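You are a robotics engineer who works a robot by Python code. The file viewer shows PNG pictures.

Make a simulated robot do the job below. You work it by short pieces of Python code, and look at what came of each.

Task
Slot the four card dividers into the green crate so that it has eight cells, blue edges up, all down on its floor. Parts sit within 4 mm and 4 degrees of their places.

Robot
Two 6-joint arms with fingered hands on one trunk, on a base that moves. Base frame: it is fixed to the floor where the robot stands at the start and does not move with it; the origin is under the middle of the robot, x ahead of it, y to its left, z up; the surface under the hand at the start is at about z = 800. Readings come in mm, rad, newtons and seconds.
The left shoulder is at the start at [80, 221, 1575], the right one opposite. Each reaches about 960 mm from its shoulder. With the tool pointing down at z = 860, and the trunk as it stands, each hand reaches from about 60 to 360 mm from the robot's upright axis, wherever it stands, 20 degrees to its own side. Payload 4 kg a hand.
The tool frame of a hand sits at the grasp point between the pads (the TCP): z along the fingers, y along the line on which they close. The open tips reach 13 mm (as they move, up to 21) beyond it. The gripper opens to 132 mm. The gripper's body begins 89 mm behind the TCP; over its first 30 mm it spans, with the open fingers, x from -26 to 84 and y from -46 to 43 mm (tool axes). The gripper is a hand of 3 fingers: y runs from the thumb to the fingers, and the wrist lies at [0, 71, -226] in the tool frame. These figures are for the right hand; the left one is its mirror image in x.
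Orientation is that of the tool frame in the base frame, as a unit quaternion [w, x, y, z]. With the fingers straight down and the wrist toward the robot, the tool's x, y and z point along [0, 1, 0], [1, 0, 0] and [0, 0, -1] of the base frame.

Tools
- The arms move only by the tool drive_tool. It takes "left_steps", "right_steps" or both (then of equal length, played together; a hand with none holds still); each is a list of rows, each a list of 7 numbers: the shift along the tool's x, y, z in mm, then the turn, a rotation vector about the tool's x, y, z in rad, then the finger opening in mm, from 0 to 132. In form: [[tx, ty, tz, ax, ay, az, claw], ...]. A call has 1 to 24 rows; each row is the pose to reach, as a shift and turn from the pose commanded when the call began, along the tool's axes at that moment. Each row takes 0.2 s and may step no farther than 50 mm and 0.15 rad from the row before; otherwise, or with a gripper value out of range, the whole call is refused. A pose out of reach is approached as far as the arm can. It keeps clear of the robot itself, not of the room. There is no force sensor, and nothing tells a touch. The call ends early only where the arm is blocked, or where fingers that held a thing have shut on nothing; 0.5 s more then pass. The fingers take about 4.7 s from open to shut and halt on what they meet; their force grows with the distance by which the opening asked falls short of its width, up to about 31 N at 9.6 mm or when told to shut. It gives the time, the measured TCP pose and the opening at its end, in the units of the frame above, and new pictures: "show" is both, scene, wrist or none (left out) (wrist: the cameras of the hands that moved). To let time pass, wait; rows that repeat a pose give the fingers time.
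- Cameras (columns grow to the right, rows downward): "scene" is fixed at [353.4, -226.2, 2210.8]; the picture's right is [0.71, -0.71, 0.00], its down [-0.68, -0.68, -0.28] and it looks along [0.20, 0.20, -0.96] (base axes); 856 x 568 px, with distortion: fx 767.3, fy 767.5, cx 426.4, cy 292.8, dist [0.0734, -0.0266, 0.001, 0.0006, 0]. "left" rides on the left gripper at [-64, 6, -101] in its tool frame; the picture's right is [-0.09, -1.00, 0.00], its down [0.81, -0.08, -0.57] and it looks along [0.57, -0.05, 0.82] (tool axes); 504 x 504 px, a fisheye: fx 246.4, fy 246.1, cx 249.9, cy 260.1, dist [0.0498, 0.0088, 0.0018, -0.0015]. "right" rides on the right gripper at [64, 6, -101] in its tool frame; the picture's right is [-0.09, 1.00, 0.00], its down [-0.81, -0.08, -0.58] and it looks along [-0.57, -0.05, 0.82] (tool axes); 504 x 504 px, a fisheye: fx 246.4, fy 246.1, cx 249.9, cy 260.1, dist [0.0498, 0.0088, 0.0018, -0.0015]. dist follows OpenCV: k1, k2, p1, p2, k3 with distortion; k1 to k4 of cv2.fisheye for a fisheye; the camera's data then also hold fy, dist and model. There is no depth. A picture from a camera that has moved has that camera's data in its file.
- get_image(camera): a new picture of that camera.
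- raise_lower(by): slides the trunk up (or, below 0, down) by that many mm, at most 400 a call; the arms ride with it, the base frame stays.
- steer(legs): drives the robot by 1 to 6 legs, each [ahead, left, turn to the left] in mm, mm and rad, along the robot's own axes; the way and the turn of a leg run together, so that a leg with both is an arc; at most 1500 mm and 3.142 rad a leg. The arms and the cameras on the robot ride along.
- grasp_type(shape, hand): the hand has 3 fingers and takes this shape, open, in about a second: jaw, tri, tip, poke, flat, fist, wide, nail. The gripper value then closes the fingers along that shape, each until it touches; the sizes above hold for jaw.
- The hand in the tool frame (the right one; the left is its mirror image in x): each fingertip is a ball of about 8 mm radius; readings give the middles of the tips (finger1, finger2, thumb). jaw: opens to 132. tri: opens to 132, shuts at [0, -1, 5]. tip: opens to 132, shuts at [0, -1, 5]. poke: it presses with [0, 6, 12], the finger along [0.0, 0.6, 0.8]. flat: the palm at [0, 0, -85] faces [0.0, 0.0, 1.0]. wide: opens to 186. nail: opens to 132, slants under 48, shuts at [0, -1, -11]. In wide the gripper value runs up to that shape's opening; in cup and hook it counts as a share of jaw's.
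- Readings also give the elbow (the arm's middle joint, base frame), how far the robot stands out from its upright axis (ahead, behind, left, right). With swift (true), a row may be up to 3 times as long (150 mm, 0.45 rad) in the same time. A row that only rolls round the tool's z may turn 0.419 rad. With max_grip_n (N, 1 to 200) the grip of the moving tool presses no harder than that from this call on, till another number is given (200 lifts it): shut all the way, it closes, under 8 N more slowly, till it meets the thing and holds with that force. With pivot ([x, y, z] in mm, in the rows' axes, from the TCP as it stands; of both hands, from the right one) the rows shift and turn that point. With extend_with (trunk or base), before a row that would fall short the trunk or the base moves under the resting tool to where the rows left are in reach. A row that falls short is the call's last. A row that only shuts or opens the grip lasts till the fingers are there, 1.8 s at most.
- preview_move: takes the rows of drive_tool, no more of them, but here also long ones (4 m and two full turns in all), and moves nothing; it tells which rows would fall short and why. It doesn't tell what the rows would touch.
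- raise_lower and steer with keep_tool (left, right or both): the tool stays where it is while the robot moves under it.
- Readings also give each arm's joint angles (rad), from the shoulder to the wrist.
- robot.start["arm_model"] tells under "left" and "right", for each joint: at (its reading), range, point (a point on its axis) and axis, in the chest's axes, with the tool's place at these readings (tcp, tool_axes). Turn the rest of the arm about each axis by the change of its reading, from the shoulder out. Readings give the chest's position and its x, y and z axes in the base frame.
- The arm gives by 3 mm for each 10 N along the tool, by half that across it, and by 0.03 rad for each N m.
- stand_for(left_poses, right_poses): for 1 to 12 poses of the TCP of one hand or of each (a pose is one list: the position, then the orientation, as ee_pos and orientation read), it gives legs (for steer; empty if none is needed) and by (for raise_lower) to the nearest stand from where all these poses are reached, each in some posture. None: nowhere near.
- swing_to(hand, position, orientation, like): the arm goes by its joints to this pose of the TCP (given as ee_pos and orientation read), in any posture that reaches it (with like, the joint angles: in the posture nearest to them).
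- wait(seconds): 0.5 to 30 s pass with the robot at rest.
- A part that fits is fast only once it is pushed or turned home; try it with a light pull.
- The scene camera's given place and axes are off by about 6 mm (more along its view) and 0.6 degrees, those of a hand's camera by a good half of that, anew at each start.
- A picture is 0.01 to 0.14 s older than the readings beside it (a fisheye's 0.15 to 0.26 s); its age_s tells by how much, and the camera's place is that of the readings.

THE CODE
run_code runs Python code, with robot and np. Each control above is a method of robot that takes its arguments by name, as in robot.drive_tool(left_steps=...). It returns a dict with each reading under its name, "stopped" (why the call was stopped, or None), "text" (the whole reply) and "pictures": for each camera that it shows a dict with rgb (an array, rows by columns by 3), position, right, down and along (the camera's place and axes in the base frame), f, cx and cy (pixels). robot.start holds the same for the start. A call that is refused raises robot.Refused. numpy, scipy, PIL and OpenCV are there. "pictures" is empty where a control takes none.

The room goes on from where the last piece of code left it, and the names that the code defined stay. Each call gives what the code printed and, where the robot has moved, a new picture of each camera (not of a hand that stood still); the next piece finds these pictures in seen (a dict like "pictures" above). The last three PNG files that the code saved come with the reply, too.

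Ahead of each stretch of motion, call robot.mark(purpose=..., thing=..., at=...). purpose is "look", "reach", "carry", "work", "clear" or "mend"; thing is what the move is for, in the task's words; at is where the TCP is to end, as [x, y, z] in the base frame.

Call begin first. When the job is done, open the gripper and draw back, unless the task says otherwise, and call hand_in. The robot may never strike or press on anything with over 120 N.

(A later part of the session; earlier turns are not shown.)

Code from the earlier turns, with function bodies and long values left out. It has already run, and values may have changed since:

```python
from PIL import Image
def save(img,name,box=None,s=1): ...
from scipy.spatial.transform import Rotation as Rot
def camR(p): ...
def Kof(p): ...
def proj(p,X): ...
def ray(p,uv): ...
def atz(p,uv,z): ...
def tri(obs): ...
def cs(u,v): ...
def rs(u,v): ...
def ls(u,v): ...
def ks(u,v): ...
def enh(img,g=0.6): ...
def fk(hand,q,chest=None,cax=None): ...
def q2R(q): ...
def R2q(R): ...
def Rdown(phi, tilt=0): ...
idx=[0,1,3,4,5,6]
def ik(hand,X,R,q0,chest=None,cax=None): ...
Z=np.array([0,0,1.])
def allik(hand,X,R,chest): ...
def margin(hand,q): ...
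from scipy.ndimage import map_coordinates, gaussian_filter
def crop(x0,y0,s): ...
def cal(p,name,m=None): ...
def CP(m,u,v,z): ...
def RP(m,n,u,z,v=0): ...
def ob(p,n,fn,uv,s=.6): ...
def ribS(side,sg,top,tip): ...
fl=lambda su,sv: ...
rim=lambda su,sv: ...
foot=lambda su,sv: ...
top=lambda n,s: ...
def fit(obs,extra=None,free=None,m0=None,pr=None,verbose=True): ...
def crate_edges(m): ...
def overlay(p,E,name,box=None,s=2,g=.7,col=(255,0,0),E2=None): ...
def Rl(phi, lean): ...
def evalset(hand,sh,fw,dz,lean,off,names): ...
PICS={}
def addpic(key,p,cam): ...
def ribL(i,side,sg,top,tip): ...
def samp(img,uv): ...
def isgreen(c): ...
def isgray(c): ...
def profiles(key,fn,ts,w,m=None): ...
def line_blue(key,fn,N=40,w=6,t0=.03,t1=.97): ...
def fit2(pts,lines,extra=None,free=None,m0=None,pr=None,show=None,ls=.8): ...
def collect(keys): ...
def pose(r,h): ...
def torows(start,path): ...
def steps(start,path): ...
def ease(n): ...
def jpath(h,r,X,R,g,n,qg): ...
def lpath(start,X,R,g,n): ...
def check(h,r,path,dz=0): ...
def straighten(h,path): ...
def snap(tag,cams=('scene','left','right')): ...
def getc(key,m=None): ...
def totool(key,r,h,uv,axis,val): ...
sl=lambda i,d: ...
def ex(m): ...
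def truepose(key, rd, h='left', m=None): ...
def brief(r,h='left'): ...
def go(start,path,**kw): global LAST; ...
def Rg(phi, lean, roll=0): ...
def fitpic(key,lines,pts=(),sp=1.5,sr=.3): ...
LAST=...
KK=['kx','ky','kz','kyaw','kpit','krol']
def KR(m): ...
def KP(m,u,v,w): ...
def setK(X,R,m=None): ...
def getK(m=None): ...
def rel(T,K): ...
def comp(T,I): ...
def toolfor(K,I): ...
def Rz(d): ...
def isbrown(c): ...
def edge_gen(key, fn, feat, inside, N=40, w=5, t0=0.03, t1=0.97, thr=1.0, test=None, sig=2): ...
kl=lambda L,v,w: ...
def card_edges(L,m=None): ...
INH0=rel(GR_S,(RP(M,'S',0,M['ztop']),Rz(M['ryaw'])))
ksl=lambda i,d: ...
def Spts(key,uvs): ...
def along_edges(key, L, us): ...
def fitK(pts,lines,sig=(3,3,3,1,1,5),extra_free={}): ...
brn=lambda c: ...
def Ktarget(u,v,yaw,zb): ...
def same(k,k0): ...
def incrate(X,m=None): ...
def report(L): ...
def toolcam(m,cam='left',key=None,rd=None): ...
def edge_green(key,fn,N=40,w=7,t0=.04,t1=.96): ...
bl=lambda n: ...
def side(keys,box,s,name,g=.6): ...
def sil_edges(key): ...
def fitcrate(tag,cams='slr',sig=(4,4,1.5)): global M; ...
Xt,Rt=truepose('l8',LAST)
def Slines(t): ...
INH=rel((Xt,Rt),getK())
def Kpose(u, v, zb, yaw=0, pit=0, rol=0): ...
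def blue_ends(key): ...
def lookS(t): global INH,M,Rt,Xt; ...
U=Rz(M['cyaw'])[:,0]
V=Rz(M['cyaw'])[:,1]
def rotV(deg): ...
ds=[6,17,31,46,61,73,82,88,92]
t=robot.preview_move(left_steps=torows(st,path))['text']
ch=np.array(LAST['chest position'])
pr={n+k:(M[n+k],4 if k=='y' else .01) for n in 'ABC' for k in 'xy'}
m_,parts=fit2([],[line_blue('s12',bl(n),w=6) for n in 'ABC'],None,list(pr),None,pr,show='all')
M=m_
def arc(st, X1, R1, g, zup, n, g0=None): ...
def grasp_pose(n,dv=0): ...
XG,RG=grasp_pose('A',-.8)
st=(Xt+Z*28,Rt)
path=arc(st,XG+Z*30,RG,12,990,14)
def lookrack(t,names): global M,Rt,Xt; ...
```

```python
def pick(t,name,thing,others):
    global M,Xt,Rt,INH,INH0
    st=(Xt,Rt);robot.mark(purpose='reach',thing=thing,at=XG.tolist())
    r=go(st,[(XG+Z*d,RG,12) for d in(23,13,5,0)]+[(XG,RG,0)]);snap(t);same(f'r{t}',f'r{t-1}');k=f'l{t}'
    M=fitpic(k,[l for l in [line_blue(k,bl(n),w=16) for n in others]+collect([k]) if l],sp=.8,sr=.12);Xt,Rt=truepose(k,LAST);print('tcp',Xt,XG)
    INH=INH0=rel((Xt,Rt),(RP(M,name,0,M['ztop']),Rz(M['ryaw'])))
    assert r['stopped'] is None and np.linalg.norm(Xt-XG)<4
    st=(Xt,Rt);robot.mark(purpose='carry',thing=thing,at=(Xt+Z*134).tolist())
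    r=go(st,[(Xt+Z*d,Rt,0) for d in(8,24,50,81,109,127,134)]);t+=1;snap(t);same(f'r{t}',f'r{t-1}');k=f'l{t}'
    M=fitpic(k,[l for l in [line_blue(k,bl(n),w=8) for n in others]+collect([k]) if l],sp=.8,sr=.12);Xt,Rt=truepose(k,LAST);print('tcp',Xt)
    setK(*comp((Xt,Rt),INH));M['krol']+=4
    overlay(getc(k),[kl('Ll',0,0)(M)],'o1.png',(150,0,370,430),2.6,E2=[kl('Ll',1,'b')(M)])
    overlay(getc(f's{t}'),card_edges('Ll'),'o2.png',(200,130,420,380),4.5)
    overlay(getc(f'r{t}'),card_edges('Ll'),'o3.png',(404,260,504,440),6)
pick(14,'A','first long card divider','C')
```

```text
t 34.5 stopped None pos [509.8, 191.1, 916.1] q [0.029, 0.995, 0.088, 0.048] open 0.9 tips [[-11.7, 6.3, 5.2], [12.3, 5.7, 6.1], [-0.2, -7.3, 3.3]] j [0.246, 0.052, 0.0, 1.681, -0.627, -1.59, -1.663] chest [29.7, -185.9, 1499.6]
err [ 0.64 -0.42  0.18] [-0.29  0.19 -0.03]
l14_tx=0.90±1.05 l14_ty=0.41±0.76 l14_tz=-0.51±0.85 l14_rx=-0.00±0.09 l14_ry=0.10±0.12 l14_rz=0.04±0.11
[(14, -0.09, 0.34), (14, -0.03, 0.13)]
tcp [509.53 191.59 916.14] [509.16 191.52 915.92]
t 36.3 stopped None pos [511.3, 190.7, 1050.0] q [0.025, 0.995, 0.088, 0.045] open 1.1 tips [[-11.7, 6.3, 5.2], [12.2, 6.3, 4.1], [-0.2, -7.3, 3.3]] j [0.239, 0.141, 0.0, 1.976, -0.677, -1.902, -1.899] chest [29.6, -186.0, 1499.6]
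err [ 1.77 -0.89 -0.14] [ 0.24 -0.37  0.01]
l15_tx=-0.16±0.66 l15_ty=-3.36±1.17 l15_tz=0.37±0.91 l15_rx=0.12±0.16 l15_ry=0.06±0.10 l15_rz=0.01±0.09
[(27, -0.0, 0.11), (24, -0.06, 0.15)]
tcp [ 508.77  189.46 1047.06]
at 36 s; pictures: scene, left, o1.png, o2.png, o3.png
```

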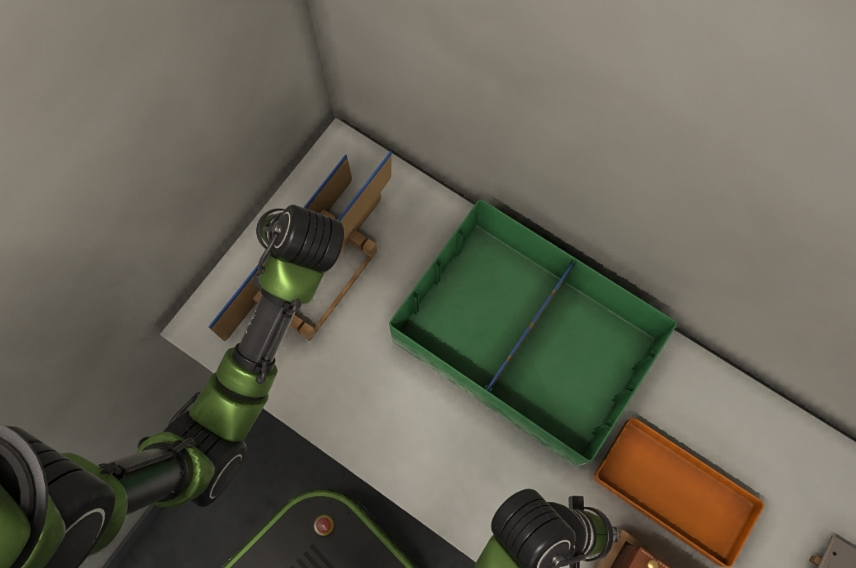

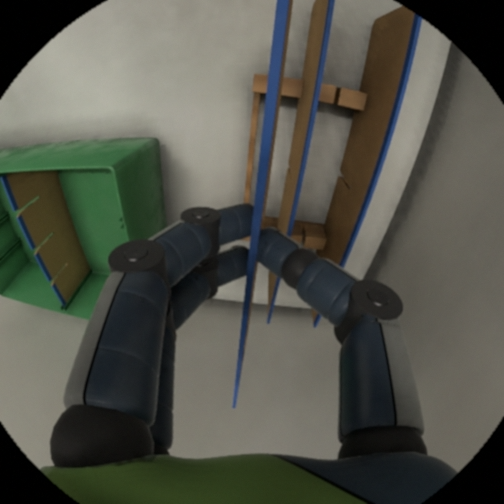

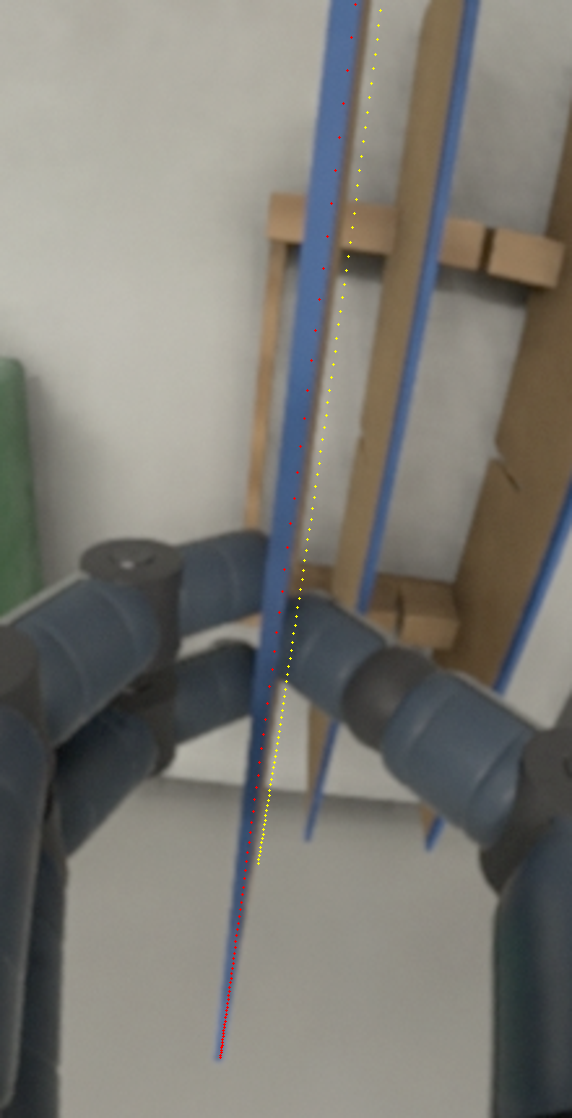

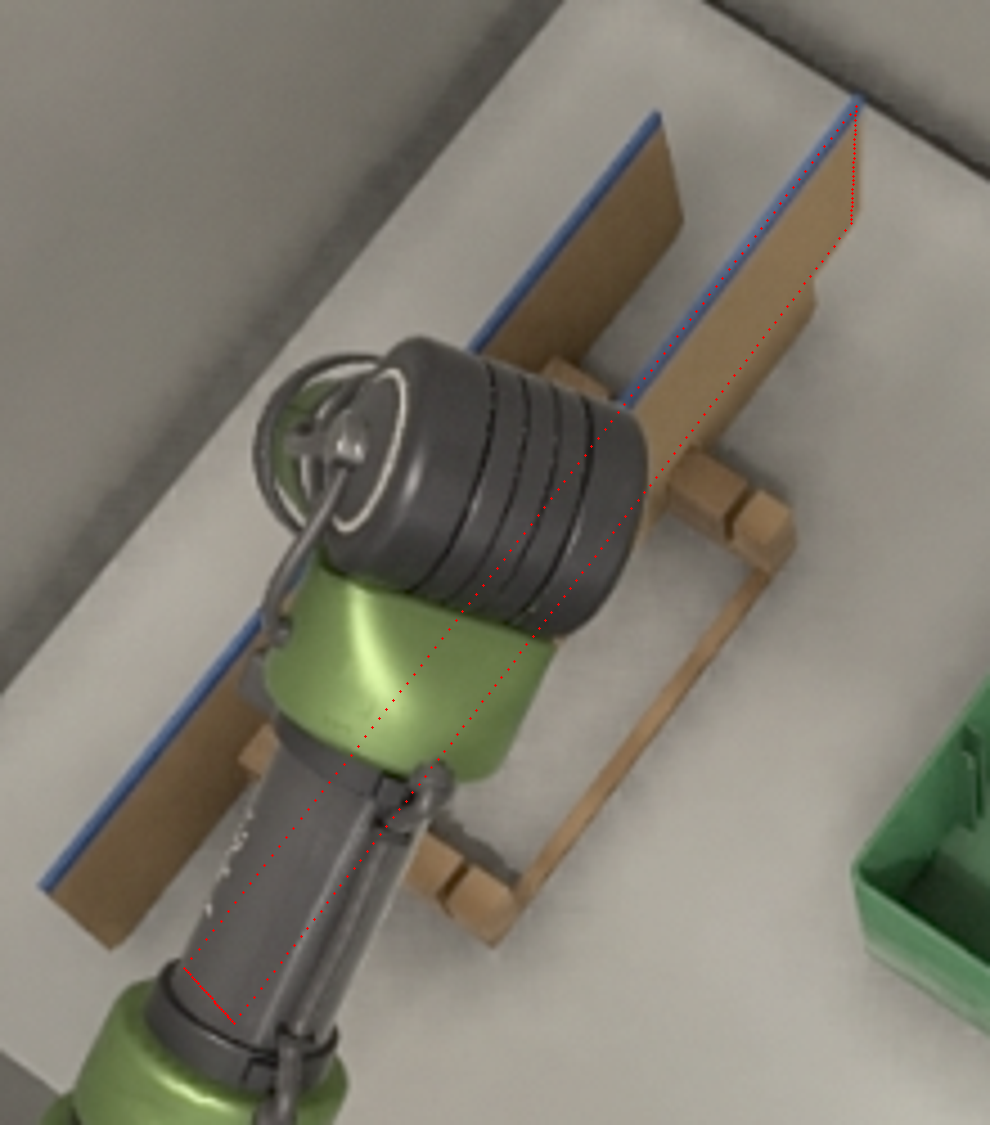

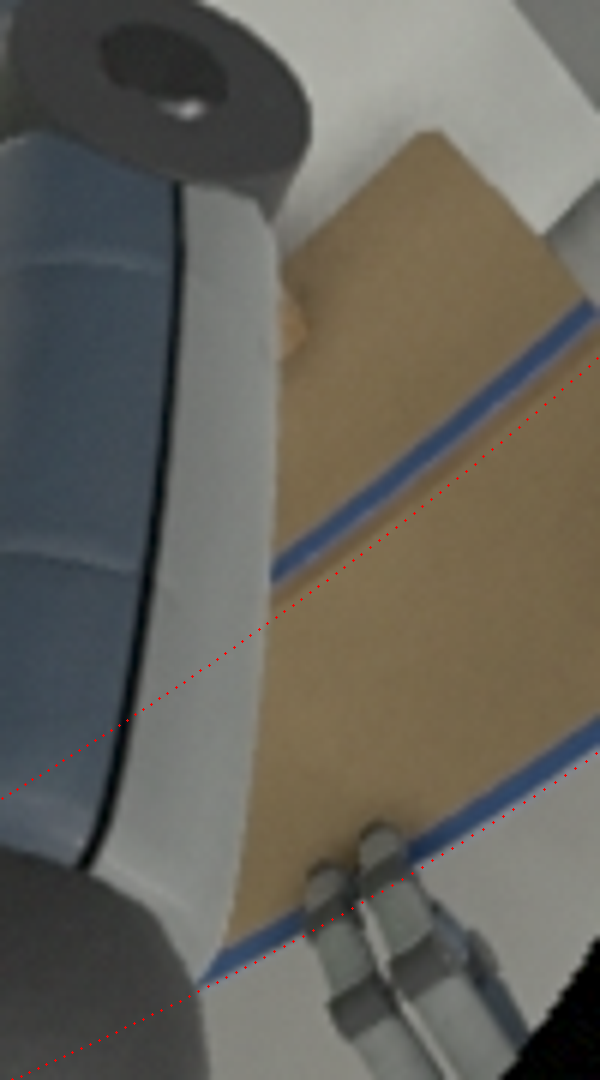

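```python
def far_end(key,L='Ll'):
    q=getc(key);p0=proj(q,KP(M,M[L],0,0))[0];d=proj(q,KP(M,M[L]+.1,0,0))[0]-p0;d/=np.linalg.norm(d);s=np.arange(-12,14,.2)
    c=np.mean([samp(q['rgb'],p0+s[:,None]*d+[o,0]) for o in(-.7,0,.7)],0);g=-np.gradient(gaussian_filter(c[:,2]-c[:,1],3));j=g.argmax();ww=np.clip(g-g[j]*.6,0,None)*(abs(s-s[j])<2);return p0+d*(ww*s).sum()/ww.sum()
def gripres(m,T,I0,s=.5):
    # the pinch point stays where it was on the card
    I=rel(T,getK(m));p=I[1].T@(np.array([0,0,5.])-I[0]);p0=I0[1].T@(np.array([0,0,5.])-I0[0]);return (p-p0)[[0,2]]/s
def fitK2(pts,lines,sig,gs=.5,extra_free={}):
    pr={k:(M[k],s) for k,s in zip(KK,sig)};pr.update(extra_free)
    m,parts=fit2(pts,lines,lambda m:gripres(m,(Xt,Rt),INH0,gs),list(pr),None,pr,show='all',ls=.6)
    if pts: print(np.array(parts[:len(pts)]).ravel())
    print([(l[0],len(p),round(float(p.mean()*.6),2),round(float(p.std()*.6),2)) for l,p in zip(lines,parts[len(pts):])],'grip slip',gripres(m,(Xt,Rt),INH0,1));return m
def inhand(t):
    global M,INH
    k=f'l{t}';M=fitK2([],[line_blue(k,kl('Ll',0,0),w=16)],(3,3,3,1,.1,.01))
    kp=[(k,lambda m:KP(m,m['Ll'],0,0),far_end(k),.4)]
    for w in(8,4):
        eb=edge_gen(k,kl('Ll',1,'b'),lambda c:(c[:,0]-c[:,1])/(c.sum(1)+10)*400,-KR(M)[:,1],N=100,w=w,thr=.6,test=lambda i,o:isbrown(i) and (isgray(o) or isgreen(o)))
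        M=fitK2(kp,[line_blue(k,kl('Ll',0,0),w=14),eb],(3,3,3,1,3,4))
    INH=rel((Xt,Rt),getK());print('in hand',INH[0],np.degrees(Rot.from_matrix(INH0[1].T@INH[1]).as_rotvec()));return kp,[line_blue(k,kl('Ll',0,0),w=14),eb]
def rackcheck(t,names):
    pr={n+'y':(M[n+'y'],4) for n in names}
    m_,parts=fit2([],[line_blue(f's{t}',bl(n),w=6) for n in names],None,list(pr),None,pr,show='all');print('moved',{k:round(m_[k]-M[k],2) for k in pr});return m_
rackcheck(15,'C')
def carry(t,u,thing):
    global M,Xt,Rt
    M=fitpic(f'l{t}',collect([f'l{t}']),sp=.6,sr=.1);Xt,Rt=truepose(f'l{t}',LAST);print(Xt);setK(*comp((Xt,Rt),INH0));M['krol']+=3.5
    inhand(t)
    X,R=toolfor(Kpose(u,2,M['zr']+13,-90,1.5),INH);st=(Xt,Rt);path=lpath(st,X+Z*8,R,0,18)
    path=[(x-Z*8*max(0,(i-13)/4)**1.5,r_,g) for i,(x,r_,g) in enumerate(path)]
    low=[min((lambda K:(K[0]+K[1]@[s*200,0,-M['H']])[2])(comp(p[:2],INH)) for s in(1,-1)) for p in path];print('lowest corner',np.array(low))
    check('left',LAST,path);tx=robot.preview_move(left_steps=torows(st,path))['text'];print(tx[:150]);assert tx.startswith('every') and min(low)>930
    robot.mark(purpose='carry',thing=thing,at=toolfor(Kpose(u,0,M['zf'],-90),INH)[0].tolist())
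    go(st,path);snap(t+1);same(f'r{t+1}',f'r{t}')
carry(15,-72-1,'first long card divider')
```

```text
Cy=304.05±0.35
moved {'Cy': 0.14}
l15_tx=0.05±0.60 l15_ty=-0.70±1.13 l15_tz=0.17±0.63 l15_rx=0.44±0.20 l15_ry=0.03±0.11 l15_rz=0.07±0.12
[(26, -0.06, 0.18)]
[ 510.05  190.07 1048.53]
kx=540.74±0.49 ky=195.25±0.10 kz=1054.48±0.50 kyaw=9.87±0.04 kpit=0.67±0.10 krol=3.77±0.01
[('l15', 31, -0.01, 0.19)] grip slip [0. 0.]
kx=540.64±0.49 ky=195.24±0.11 kz=1054.74±0.43 kyaw=9.88±0.04 kpit=0.15±0.18 krol=3.59±0.07
[0.1  0.04]
[('l15', 31, -0.02, 0.2), ('l15', 19, 0.04, 0.28)] grip slip [0.   0.02]
kx=540.63±0.49 ky=195.24±0.11 kz=1054.73±0.44 kyaw=9.89±0.04 kpit=0.14±0.18 krol=3.63±0.07
[0.22 0.11]
[('l15', 31, -0.04, 0.21), ('l15', 23, 0.07, 0.34)] grip slip [0.01 0.04]
in hand [31.41  0.5  -3.67] [ 3.36 -0.53  0.11]
lowest corner [943.71 943.17 942.56 941.91 941.27 940.65 940.09 939.63 939.27 939.03 938.93 938.94 939.07 939.29 938.57 937.06 935.01 932.48]
left 0.12j6 0.14j6 0.16j6 0.18j6 0.20j6 0.23j6 0.26j6 0.29j6 0.32j6 0.35j6 0.38j6 0.41j6 0.44j6 0.47j7 0.42j7 0.37j7 0.33j7 0.30j7
every row is in reach
left fingertips at the last pose, as now bent (base frame): [[637.0, -99.0, 1040.0], [642.0, -123.0, 1042.0], [652.0, -109.0, 10
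t 41.1 stopped None pos [647.3, -109.8, 1045.2] q [0.062, 0.767, -0.638, -0.014] open 1.1 tips [[-11.7, 6.3, 5.2], [12.2, 6.3, 4.1], [-0.4, -9.1, 2.8]] j [-0.276, 0.401, 0.0, 1.6, -0.208, -1.447, -2.693] chest [31.8, -186.1, 1500.5]
err [3.23 0.62 2.65] [ 0.44  0.17 -0.52]
at 41 s; pictures: scene, left
```

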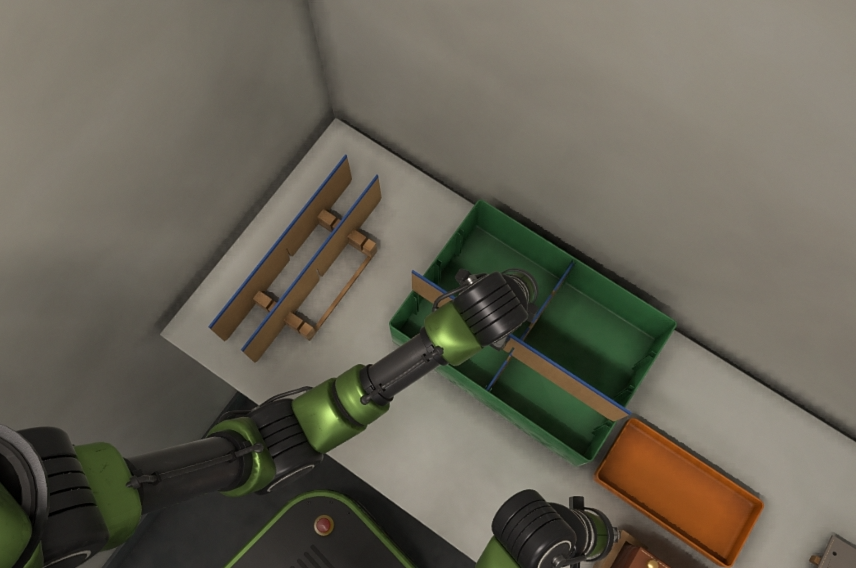

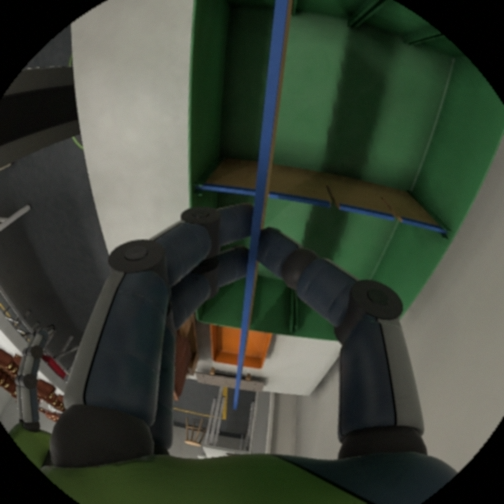

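```python
M['su']=-2.;M['sv']=.3
Stop=lambda m:(CP(m,-m['Ls']+m['su'],m['sv'],m['zf']+m['H']-3.5),CP(m,m['Ls']+m['su'],m['sv'],m['zf']+m['H']-3.5))
def Llines(t):
    e1=KR(M)[:,0];rg=lambda c:c[:,0]-c[:,1];bg=lambda i,o:isbrown(i) and isgreen(o)
    L=[edge_gen(f'r{t}',kl('Ll',-1,'b'),rg,Z,N=40,w=5,t0=.06,t1=.94,test=bg),
       edge_gen(f'r{t}',kl('Ll',1,0),lambda c:c[:,2]-c[:,0],-Z,N=40,w=5,test=lambda i,o:i[2]>i[1]+8 and o[2]<o[1] and o[1]>40,thr=.7),
       edge_gen(f'r{t}',lambda m:(KP(m,m['Ll'],1.6,-15),KP(m,m['Ll'],1.6,-85)),rg,-e1,N=15,w=5,thr=.5,test=lambda i,o:isbrown(i) and (isgray(o) or isgreen(o))),
       line_blue(f's{t}',kl('Ll',0,-3),w=4),
       edge_gen(f's{t}',kl('Ll',-1,'b'),rg,Z,N=40,w=4,t0=.06,t1=.94,test=bg)]
    return [l for l in L if l]
def lookL(t,u,draw=True):
    global M,Xt,Rt,INH
    fitcrate(t);k=f'l{t}'
    M=fitpic(k,[l for l in collect([k])+[line_blue(k,Stop,w=9)] if l],sp=.8,sr=.12)
    Xt,Rt=truepose(k,LAST);print('tcp',Xt,incrate(Xt));setK(*comp((Xt,Rt),INH));I0=INH
    kp,L=inhand(t)
    for it in range(2): M=fitK2(kp,L+Llines(t),(3,3,3,1,3,3),gs=1.5)
    INH=rel((Xt,Rt),getK());print('in-hand change',INH[0]-I0[0],np.degrees(Rot.from_matrix(I0[1].T@INH[1]).as_rotvec()));report('Ll')
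    if draw:
        E=crate_edges(M)+[(CP(M,i*M['pit']+M['su']+d*M['fl'],M['sv'],915),CP(M,i*M['pit']+M['su']+d*M['fl'],M['sv']+1,915)) for i in(-1,0,1) for d in(-1,1)]
        E2=[kl('Ll',1,'b')(M),kl('Ll',0,0)(M)]
        a=overlay(getc(k),E,None,(180,0,460,60),4.4,g=.55,E2=E2);b=overlay(getc(k),E,None,(180,170,460,360),4.4,g=.55,E2=E2);Image.fromarray(np.vstack([a,b])).save('o1.png')
        overlay(getc(f'r{t}'),crate_edges(M),'o2.png',(130,250,400,460),4.2,E2=card_edges('Ll'))
        ims=[]
        for s in(1,-1):
            c=proj(getc(f's{t}'),CP(M,u,s*200,930))[0].astype(int);ims.append(overlay(getc(f's{t}'),crate_edges(M),None,(c[0]-30,c[1]-35,c[0]+30,c[1]+30),10,g=.55,E2=card_edges('Ll')))
        Image.fromarray(np.hstack(ims)).save('o3.png')
lookL(16,-72)
```

```text
cx=721.49±0.18 cy=-127.91±0.13 cyaw=9.58±0.06
cx=721.41±0.18 cy=-127.94±0.13 cyaw=9.60±0.06
[('s16', 3, 0.5, 0.07), ('s16', 32, 0.09, 0.1), ('s16', 30, -0.03, 0.17), ('s16', 23, -0.12, 0.09), ('l16', 24, -0.01, 0.13), ('l16', 19, 0.0, 0.13), ('l16', 14, 0.03, 0.13), ('r16', 37, 0.01, 0.19)]
l16_tx=-1.83±0.66 l16_ty=0.31±0.42 l16_tz=-0.19±0.42 l16_rx=0.00±0.08 l16_ry=-0.10±0.12 l16_rz=0.08±0.09
[(24, -0.01, 0.1), (19, -0.01, 0.18), (14, 0.05, 0.13), (30, -0.01, 0.3)]
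tcp [ 645.27 -110.44 1045.61] [ -72.16   29.94 1045.61]
kx=651.08±0.11 ky=-141.05±0.49 kz=1051.18±0.50 kyaw=-79.72±0.04 kpit=1.37±0.10 krol=0.56±0.01
[('l16', 32, -0.0, 0.16)] grip slip [0. 0.]
kx=651.08±0.11 ky=-140.99±0.49 kz=1051.31±0.43 kyaw=-79.71±0.04 kpit=1.11±0.18 krol=0.68±0.07
[0.05 0.02]
[('l16', 32, -0.01, 0.16), ('l16', 22, 0.06, 0.39)] grip slip [0.   0.01]
kx=651.08±0.11 ky=-141.00±0.49 kz=1051.32±0.43 kyaw=-79.71±0.04 kpit=1.11±0.18 krol=0.66±0.07
[0.01 0.01]
[('l16', 32, -0.01, 0.16), ('l16', 21, 0.05, 0.35)] grip slip [0. 0.]
in hand [31.38  0.3  -3.88] [ 3.45 -0.8   0.35]
kx=651.22±0.07 ky=-142.20±0.20 kz=1051.10±0.20 kyaw=-79.76±0.03 kpit=1.13±0.09 krol=0.61±0.06
[-0.48  0.05]
[('l16', 32, 0.11, 0.18), ('l16', 21, 0.14, 0.35), ('r16', 26, 0.14, 0.22), ('r16', 21, 0.06, 0.13), ('r16', 15, 0.02, 0.09), ('s16', 28, -0.35, 0.12), ('s16', 24, -0.29, 0.15)] grip slip [-1.21  0.18]
kx=651.21±0.07 ky=-142.17±0.20 kz=1051.05±0.20 kyaw=-79.76±0.03 kpit=1.11±0.09 krol=0.62±0.06
[-0.48  0.09]
[('l16', 32, 0.11, 0.18), ('l16', 21, 0.14, 0.35), ('r16', 25, 0.13, 0.16), ('r16', 21, 0.07, 0.14), ('r16', 15, 0.02, 0.08), ('s16', 28, -0.34, 0.08), ('s16', 24, -0.29, 0.21)] grip slip [-1.18  0.25]
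in-hand change [ 1.13 -0.15  0.14] [ 0.05 -0.26  0.2 ]
-1 top [ -73.84  197.85 1054.94] bottom [-72.68 200.   944.64]
0 top [ -71.59   -2.33 1051.05] bottom [-70.43  -0.17 940.76]
1 top [ -69.33 -202.5  1047.16] bottom [ -68.17 -200.34  936.87]
at 41 s; pictures: o1.png, o2.png, o3.png
```

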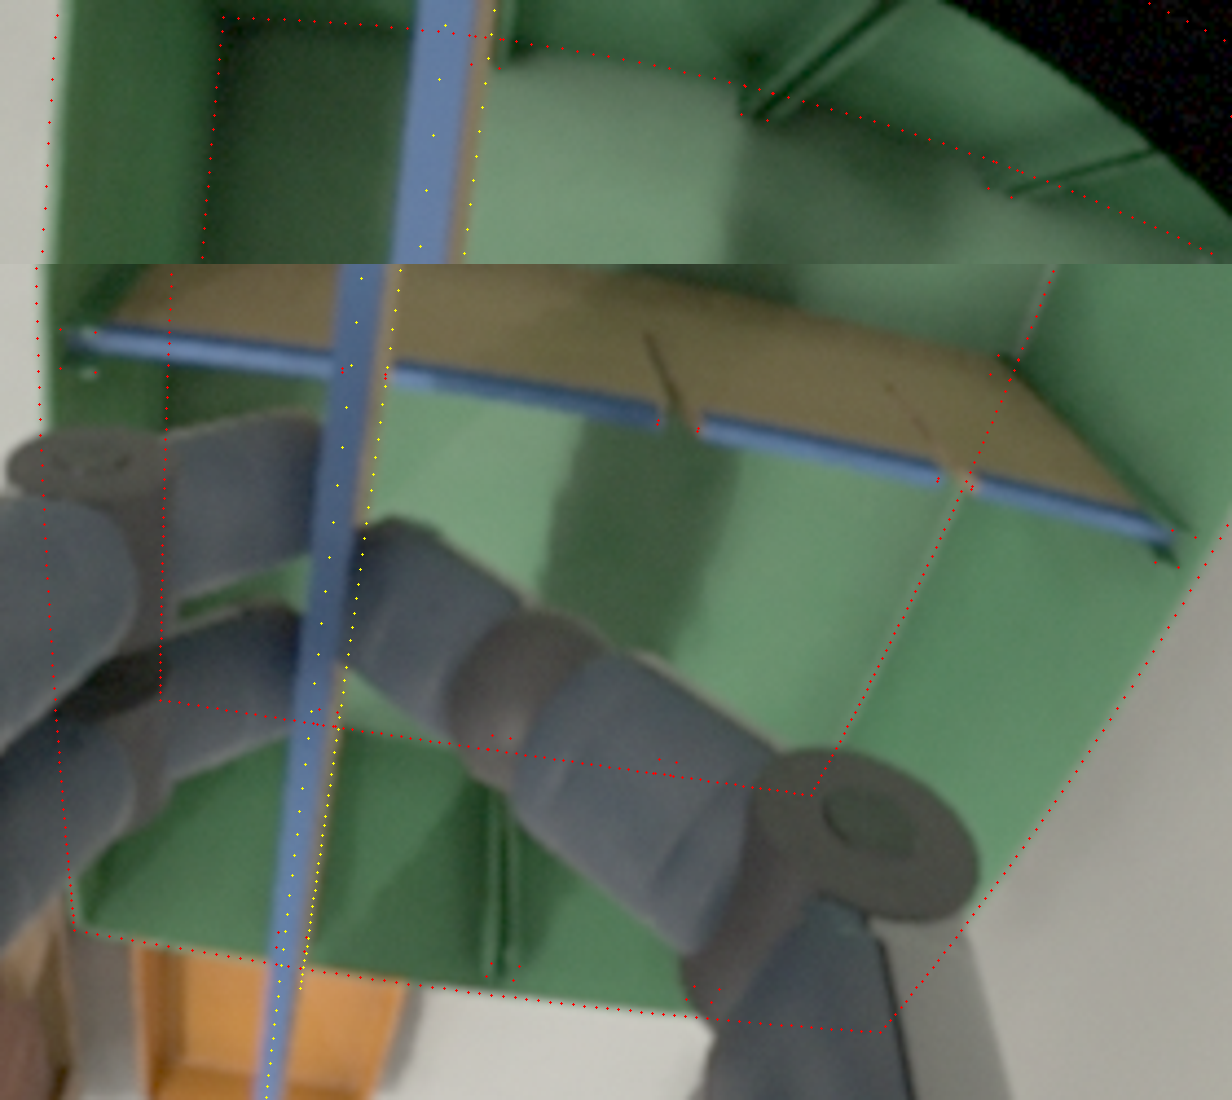

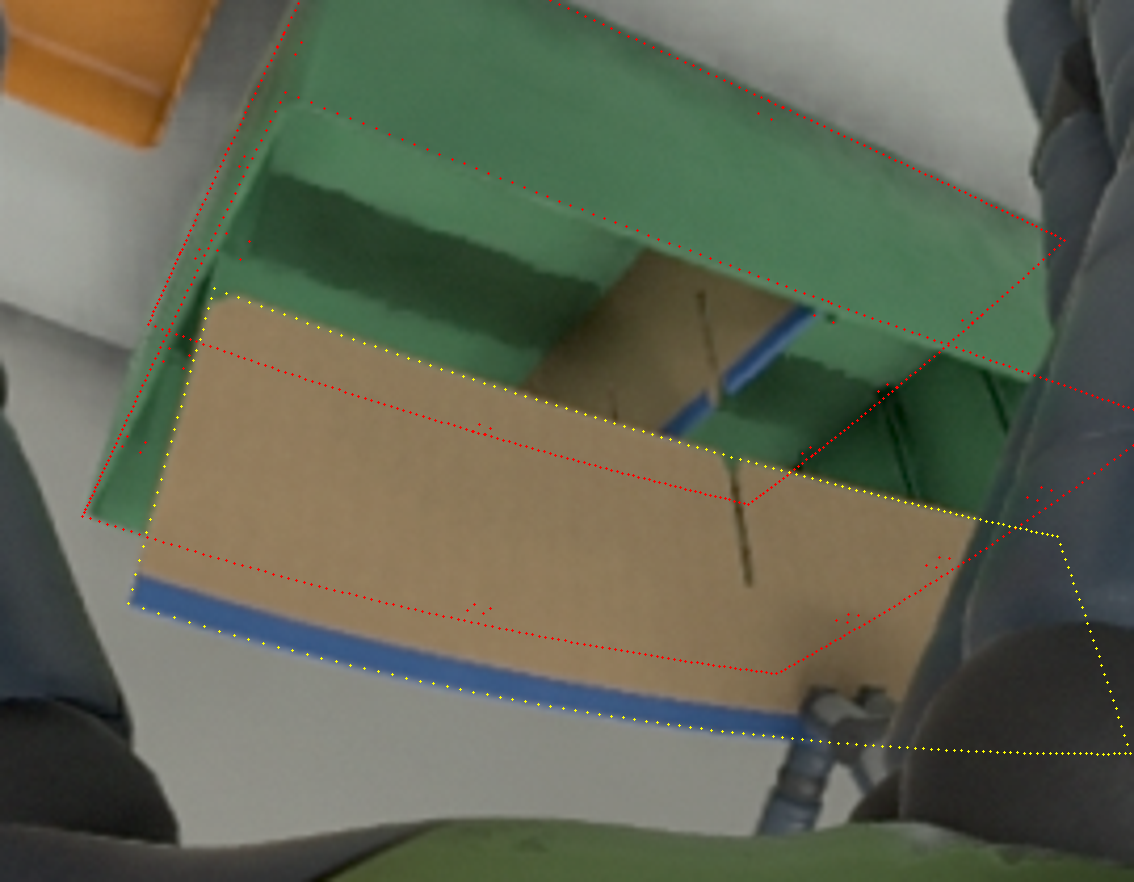

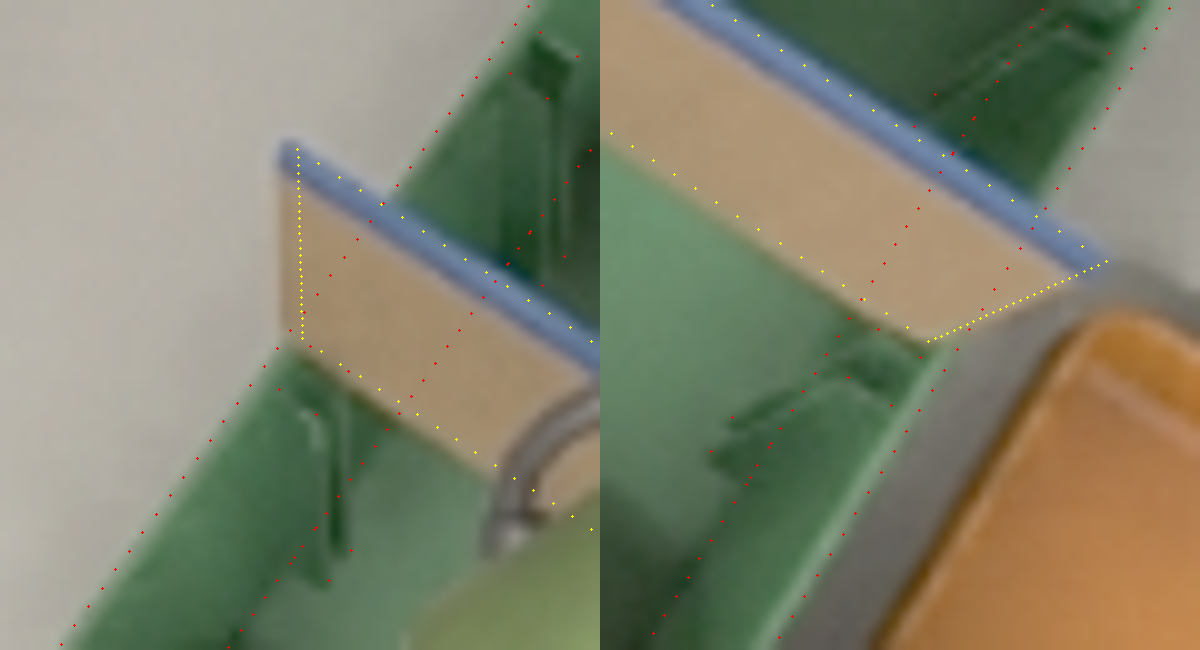

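```python
M['su']=-1.5
def kgo(Ks,thing,purpose='carry',u=None):
    path=[(*toolfor(K,INH),0) for K in Ks];st=(Xt,Rt);check('left',LAST,path)
    tx=robot.preview_move(left_steps=torows(st,path))['text'];assert tx.startswith('every'),tx
    robot.mark(purpose=purpose,thing=thing,at=(toolfor(Kpose(u,0,M['zf'],-90),INH)[0] if u is not None else path[-1][0]).tolist());return go(st,path)
def nxt(t,u): snap(t);same(f'r{t}',f'r{t-1}');lookL(t,u)
u=-73
kgo([Kpose(u,2.5,zb,-90,2) for zb in(939,934,928,922.5)],'first long card divider',u=u);nxt(17,u)
```

```text
left 0.29j7 0.30j7 0.30j7 0.30j7
t 42.3 stopped None pos [644.1, -109.5, 1028.6] q [0.06, 0.762, -0.645, -0.023] open 1.2 tips [[-11.7, 6.3, 5.2], [12.2, 6.3, 4.1], [-0.4, -9.1, 2.8]] j [-0.276, 0.393, 0.0, 1.564, -0.208, -1.414, -2.707] chest [31.8, -186.0, 1500.5]
err [0.1  0.08 0.78] [-0.   -0.04  0.27]
cx=721.57±0.19 cy=-127.89±0.13 cyaw=9.54±0.06
cx=721.58±0.19 cy=-127.89±0.13 cyaw=9.54±0.06
[('s17', 34, 0.07, 0.12), ('s17', 31, -0.08, 0.63), ('s17', 22, -0.1, 0.1), ('l17', 22, -0.0, 0.14), ('l17', 18, -0.01, 0.12), ('l17', 14, 0.03, 0.18), ('r17', 37, 0.01, 0.21)]
l17_tx=-2.44±0.55 l17_ty=1.14±0.45 l17_tz=-0.53±0.40 l17_rx=0.03±0.08 l17_ry=-0.02±0.10 l17_rz=0.07±0.09
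[(22, 0.03, 0.13), (18, -0.05, 0.14), (14, -0.05, 0.17), (28, 0.02, 0.37)]
tcp [ 643.41 -108.7  1028.94] [ -73.91   31.88 1028.94]
kx=648.99±0.10 ky=-139.41±0.49 kz=1034.19±0.50 kyaw=-80.51±0.04 kpit=1.93±0.10 krol=-0.02±0.01
[('l17', 33, -0.0, 0.16)] grip slip [-0.03  0.01]
kx=649.00±0.11 ky=-139.30±0.49 kz=1034.26±0.44 kyaw=-80.44±0.04 kpit=1.66±0.19 krol=0.04±0.07
[0.49 0.23]
[('l17', 33, -0.05, 0.22), ('l17', 29, 0.29, 0.71)] grip slip [0.02 0.09]
kx=649.00±0.11 ky=-139.30±0.49 kz=1034.27±0.44 kyaw=-80.45±0.04 kpit=1.67±0.18 krol=0.03±0.07
[0.41 0.19]
[('l17', 33, -0.04, 0.21), ('l17', 30, 0.3, 0.75)] grip slip [0.02 0.07]
in hand [31.31  0.03 -3.99] [ 3.45 -1.07  0.65]
kx=649.18±0.07 ky=-140.79±0.21 kz=1034.30±0.21 kyaw=-80.52±0.03 kpit=1.76±0.10 krol=-0.05±0.06
[-0.26  0.44]
[('l17', 33, 0.09, 0.17), ('l17', 30, 0.46, 0.8), ('r17', 26, 0.17, 0.18), ('r17', 21, 0.12, 0.12), ('r17', 15, 0.02, 0.09), ('s17', 27, -0.45, 0.07), ('s17', 24, -0.49, 0.15)] grip slip [-1.46 -0.05]
kx=649.17±0.07 ky=-140.75±0.21 kz=1034.32±0.21 kyaw=-80.52±0.03 kpit=1.77±0.10 krol=-0.05±0.06
[-0.26  0.41]
[('l17', 33, 0.09, 0.17), ('l17', 30, 0.47, 0.8), ('r17', 26, 0.13, 0.17), ('r17', 21, 0.14, 0.12), ('r17', 15, 0.02, 0.07), ('s17', 28, -0.45, 0.07), ('s17', 24, -0.45, 0.16)] grip slip [-1.41 -0.07]
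in-hand change [ 0.23 -0.25 -0.43] [-0.04 -0.16  0.29]
-1 top [ -73.32  199.45 1040.5 ] bottom [-73.42 202.85 930.23]
0 top [ -73.54   -0.68 1034.32] bottom [-73.64   2.72 924.05]
1 top [ -73.76 -200.81 1028.14] bottom [ -73.86 -197.4   917.87]
at 42 s; pictures: scene, left, o1.png, o2.png, o3.png
```

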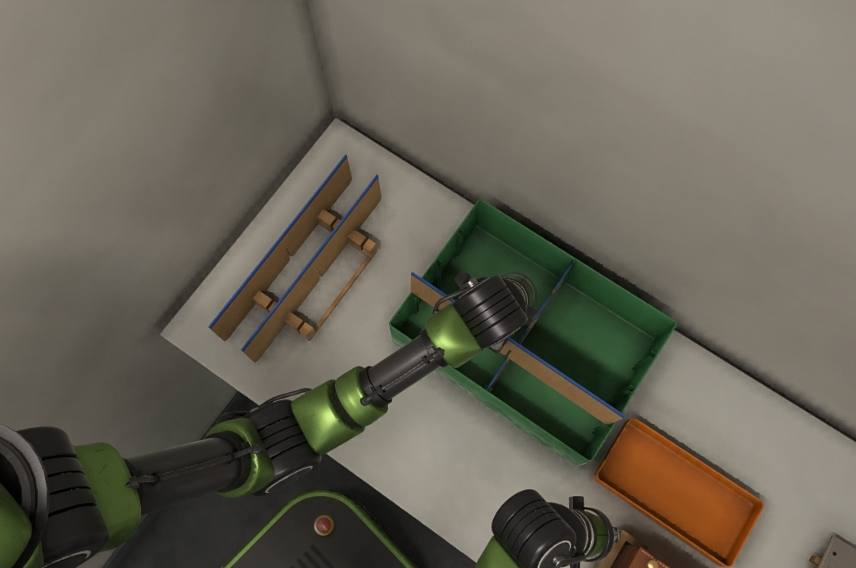

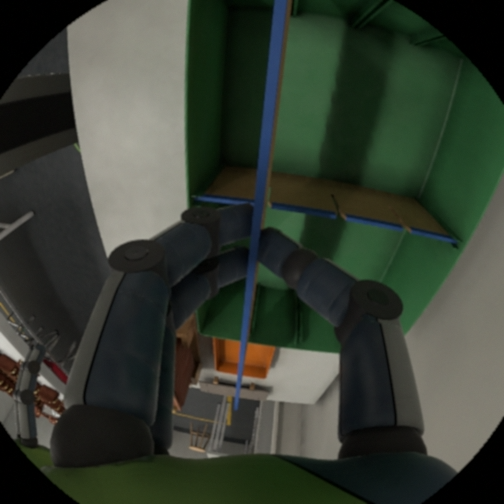

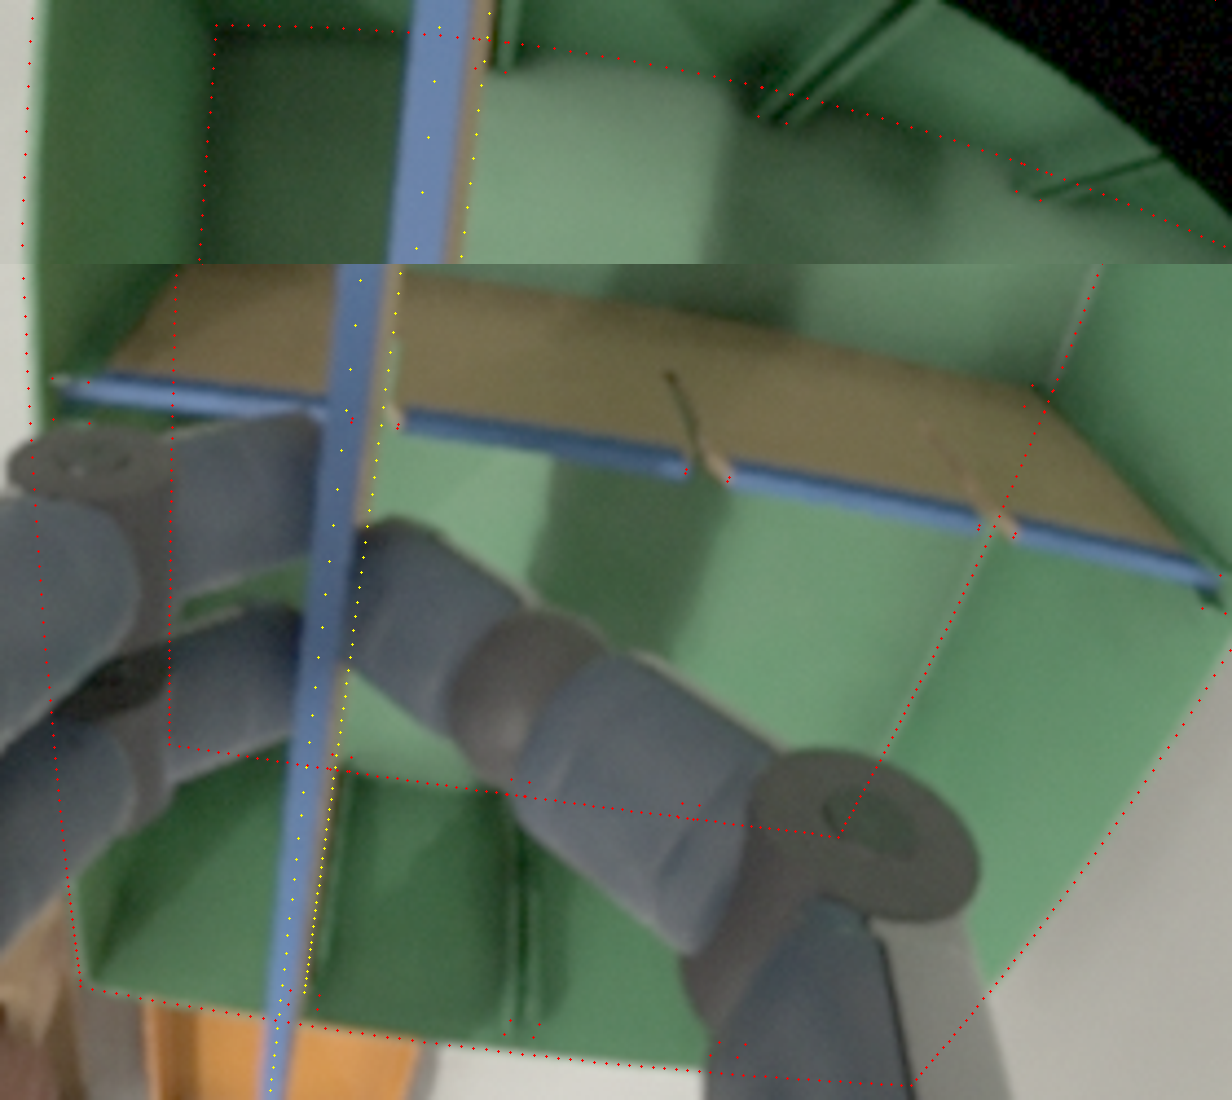

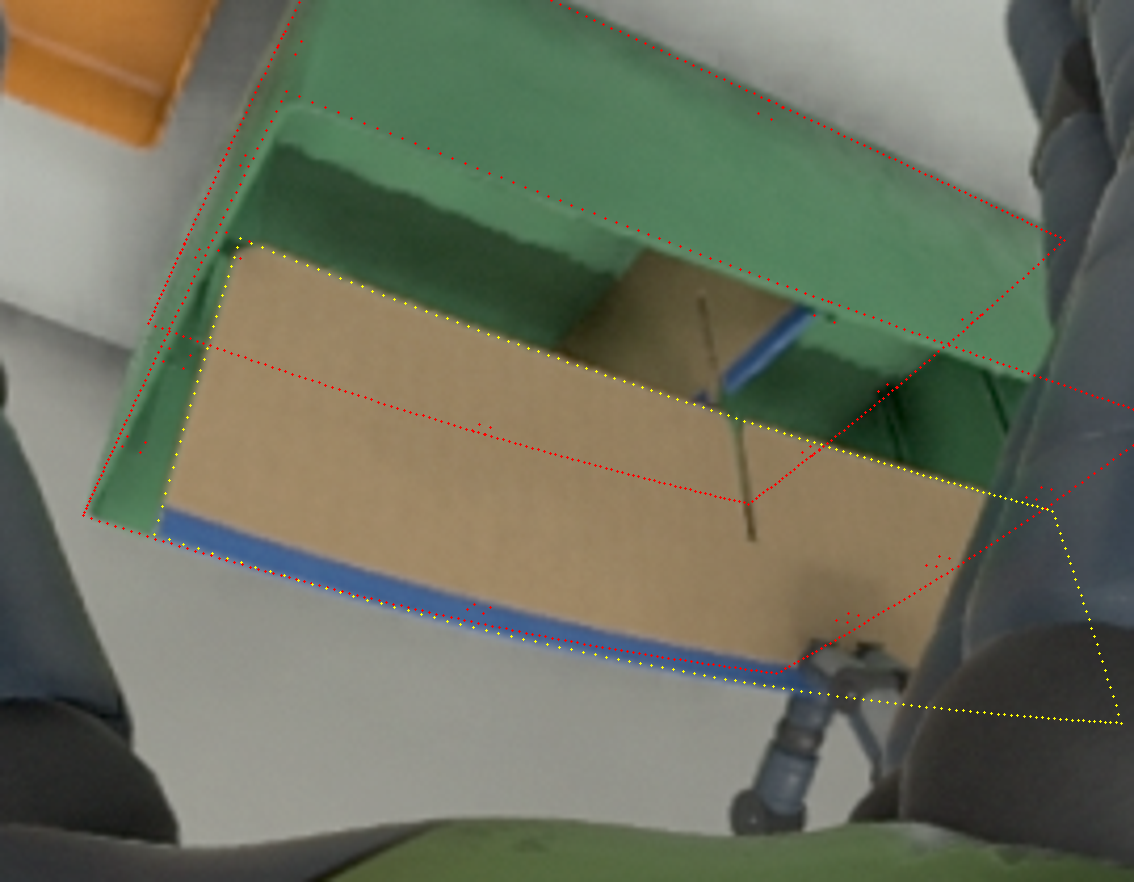

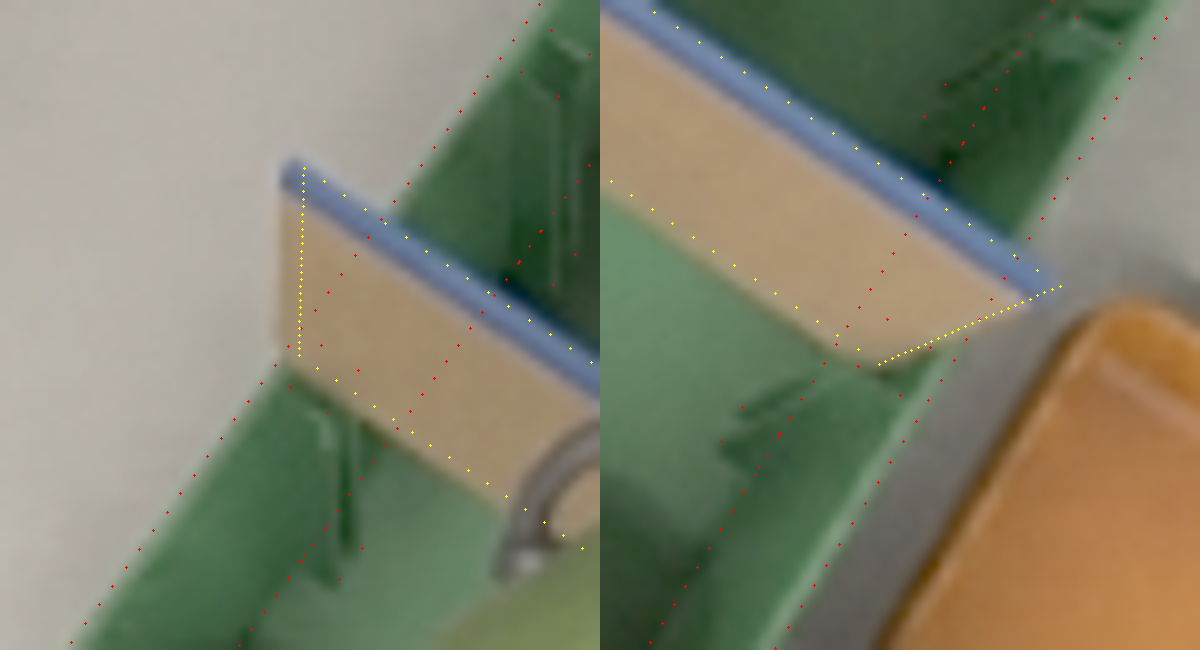

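```python
u=-72.8
def enter(u,thing): return kgo([Kpose(u,v,zb,-90,p) for v,zb,p in[(1,922,2.1),(-2,921,2.1),(-2.2,919,1.7),(-2.2,915.5,1.1),(-2,911,.5),(-1.5,904,0),(-.7,895,0)]],thing,u=u)
enter(u,'first long card divider');nxt(18,u)
```

```text
left 0.30j7 0.31j7 0.31j7 0.31j7 0.31j7 0.31j7 0.31j7
t 44.1 stopped None pos [644.4, -109.1, 998.0] q [0.071, 0.761, -0.645, -0.013] open 1.2 tips [[-11.7, 6.3, 5.2], [12.2, 6.3, 4.1], [-0.4, -9.1, 2.8]] j [-0.265, 0.367, 0.0, 1.511, -0.182, -1.326, -2.691] chest [31.8, -186.1, 1500.5]
err [ 0.26 -0.32 -0.94] [-0.24 -0.14 -0.13]
cx=721.54±0.18 cy=-127.92±0.12 cyaw=9.59±0.06
cx=721.54±0.18 cy=-127.92±0.12 cyaw=9.59±0.06
[('s18', 34, 0.09, 0.11), ('s18', 31, 0.03, 0.2), ('s18', 25, -0.12, 0.09), ('l18', 18, 0.0, 0.17), ('l18', 16, -0.02, 0.08), ('l18', 14, 0.02, 0.13), ('r18', 38, 0.02, 0.08), ('r18', 37, -0.02, 0.2)]
l18_tx=-1.57±0.53 l18_ty=2.83±0.48 l18_tz=-1.14±0.44 l18_rx=0.03±0.09 l18_ry=-0.00±0.10 l18_rz=0.07±0.11
[(18, 0.06, 0.17), (16, -0.06, 0.08), (14, -0.08, 0.12), (20, 0.03, 0.19)]
tcp [ 643.91 -109.48  999.44] [-73.47  31.11 999.44]
kx=649.59±0.11 ky=-139.98±0.49 kz=1005.65±0.50 kyaw=-80.28±0.04 kpit=0.17±0.10 krol=-0.12±0.01
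[('l18', 32, -0.0, 0.15)] grip slip [-0.04 -0.  ]
kx=649.59±0.11 ky=-139.90±0.49 kz=1005.75±0.43 kyaw=-80.26±0.04 kpit=-0.03±0.18 krol=-0.15±0.06
[0.04 0.02]
[('l18', 33, -0.01, 0.16), ('l18', 25, 0.03, 0.25)] grip slip [0.   0.01]
kx=649.59±0.11 ky=-139.90±0.49 kz=1005.75±0.43 kyaw=-80.26±0.04 kpit=-0.03±0.18 krol=-0.16±0.06
[0.03 0.02]
[('l18', 33, -0.01, 0.16), ('l18', 27, 0.02, 0.2)] grip slip [0.   0.01]
in hand [31.31  0.03 -4.11] [ 3.33 -1.18  0.67]
kx=649.62±0.08 ky=-140.74±0.22 kz=1006.09±0.24 kyaw=-80.37±0.04 kpit=0.16±0.10 krol=-0.26±0.06
[-0.94 -0.3 ]
[('l18', 33, 0.2, 0.24), ('l18', 27, 0.17, 0.24), ('r18', 24, 0.1, 0.14), ('r18', 21, 0.27, 0.24), ('r18', 15, 0.02, 0.18), ('s18', 28, -0.9, 0.09), ('s18', 23, -0.58, 0.07)] grip slip [-0.79 -0.44]
kx=649.63±0.08 ky=-140.76±0.22 kz=1006.08±0.24 kyaw=-80.37±0.04 kpit=0.16±0.10 krol=-0.26±0.06
[-0.94 -0.33]
[('l18', 33, 0.2, 0.24), ('l18', 27, 0.17, 0.24), ('r18', 24, 0.09, 0.15), ('r18', 21, 0.35, 0.55), ('r18', 15, 0.02, 0.21), ('s18', 28, -0.9, 0.08), ('s18', 23, -0.58, 0.09)] grip slip [-0.8  -0.43]
in-hand change [-0.58  0.07 -0.41] [-0.14 -0.01 -0.02]
-1 top [ -73.17  199.55 1006.65] bottom [-73.68 199.86 896.33]
0 top [ -73.05   -0.67 1006.08] bottom [-73.56  -0.36 895.77]
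1 top [ -72.93 -200.9  1005.52] bottom [ -73.44 -200.58  895.2 ]
at 44 s; pictures: scene, left, o1.png, o2.png, o3.png
```

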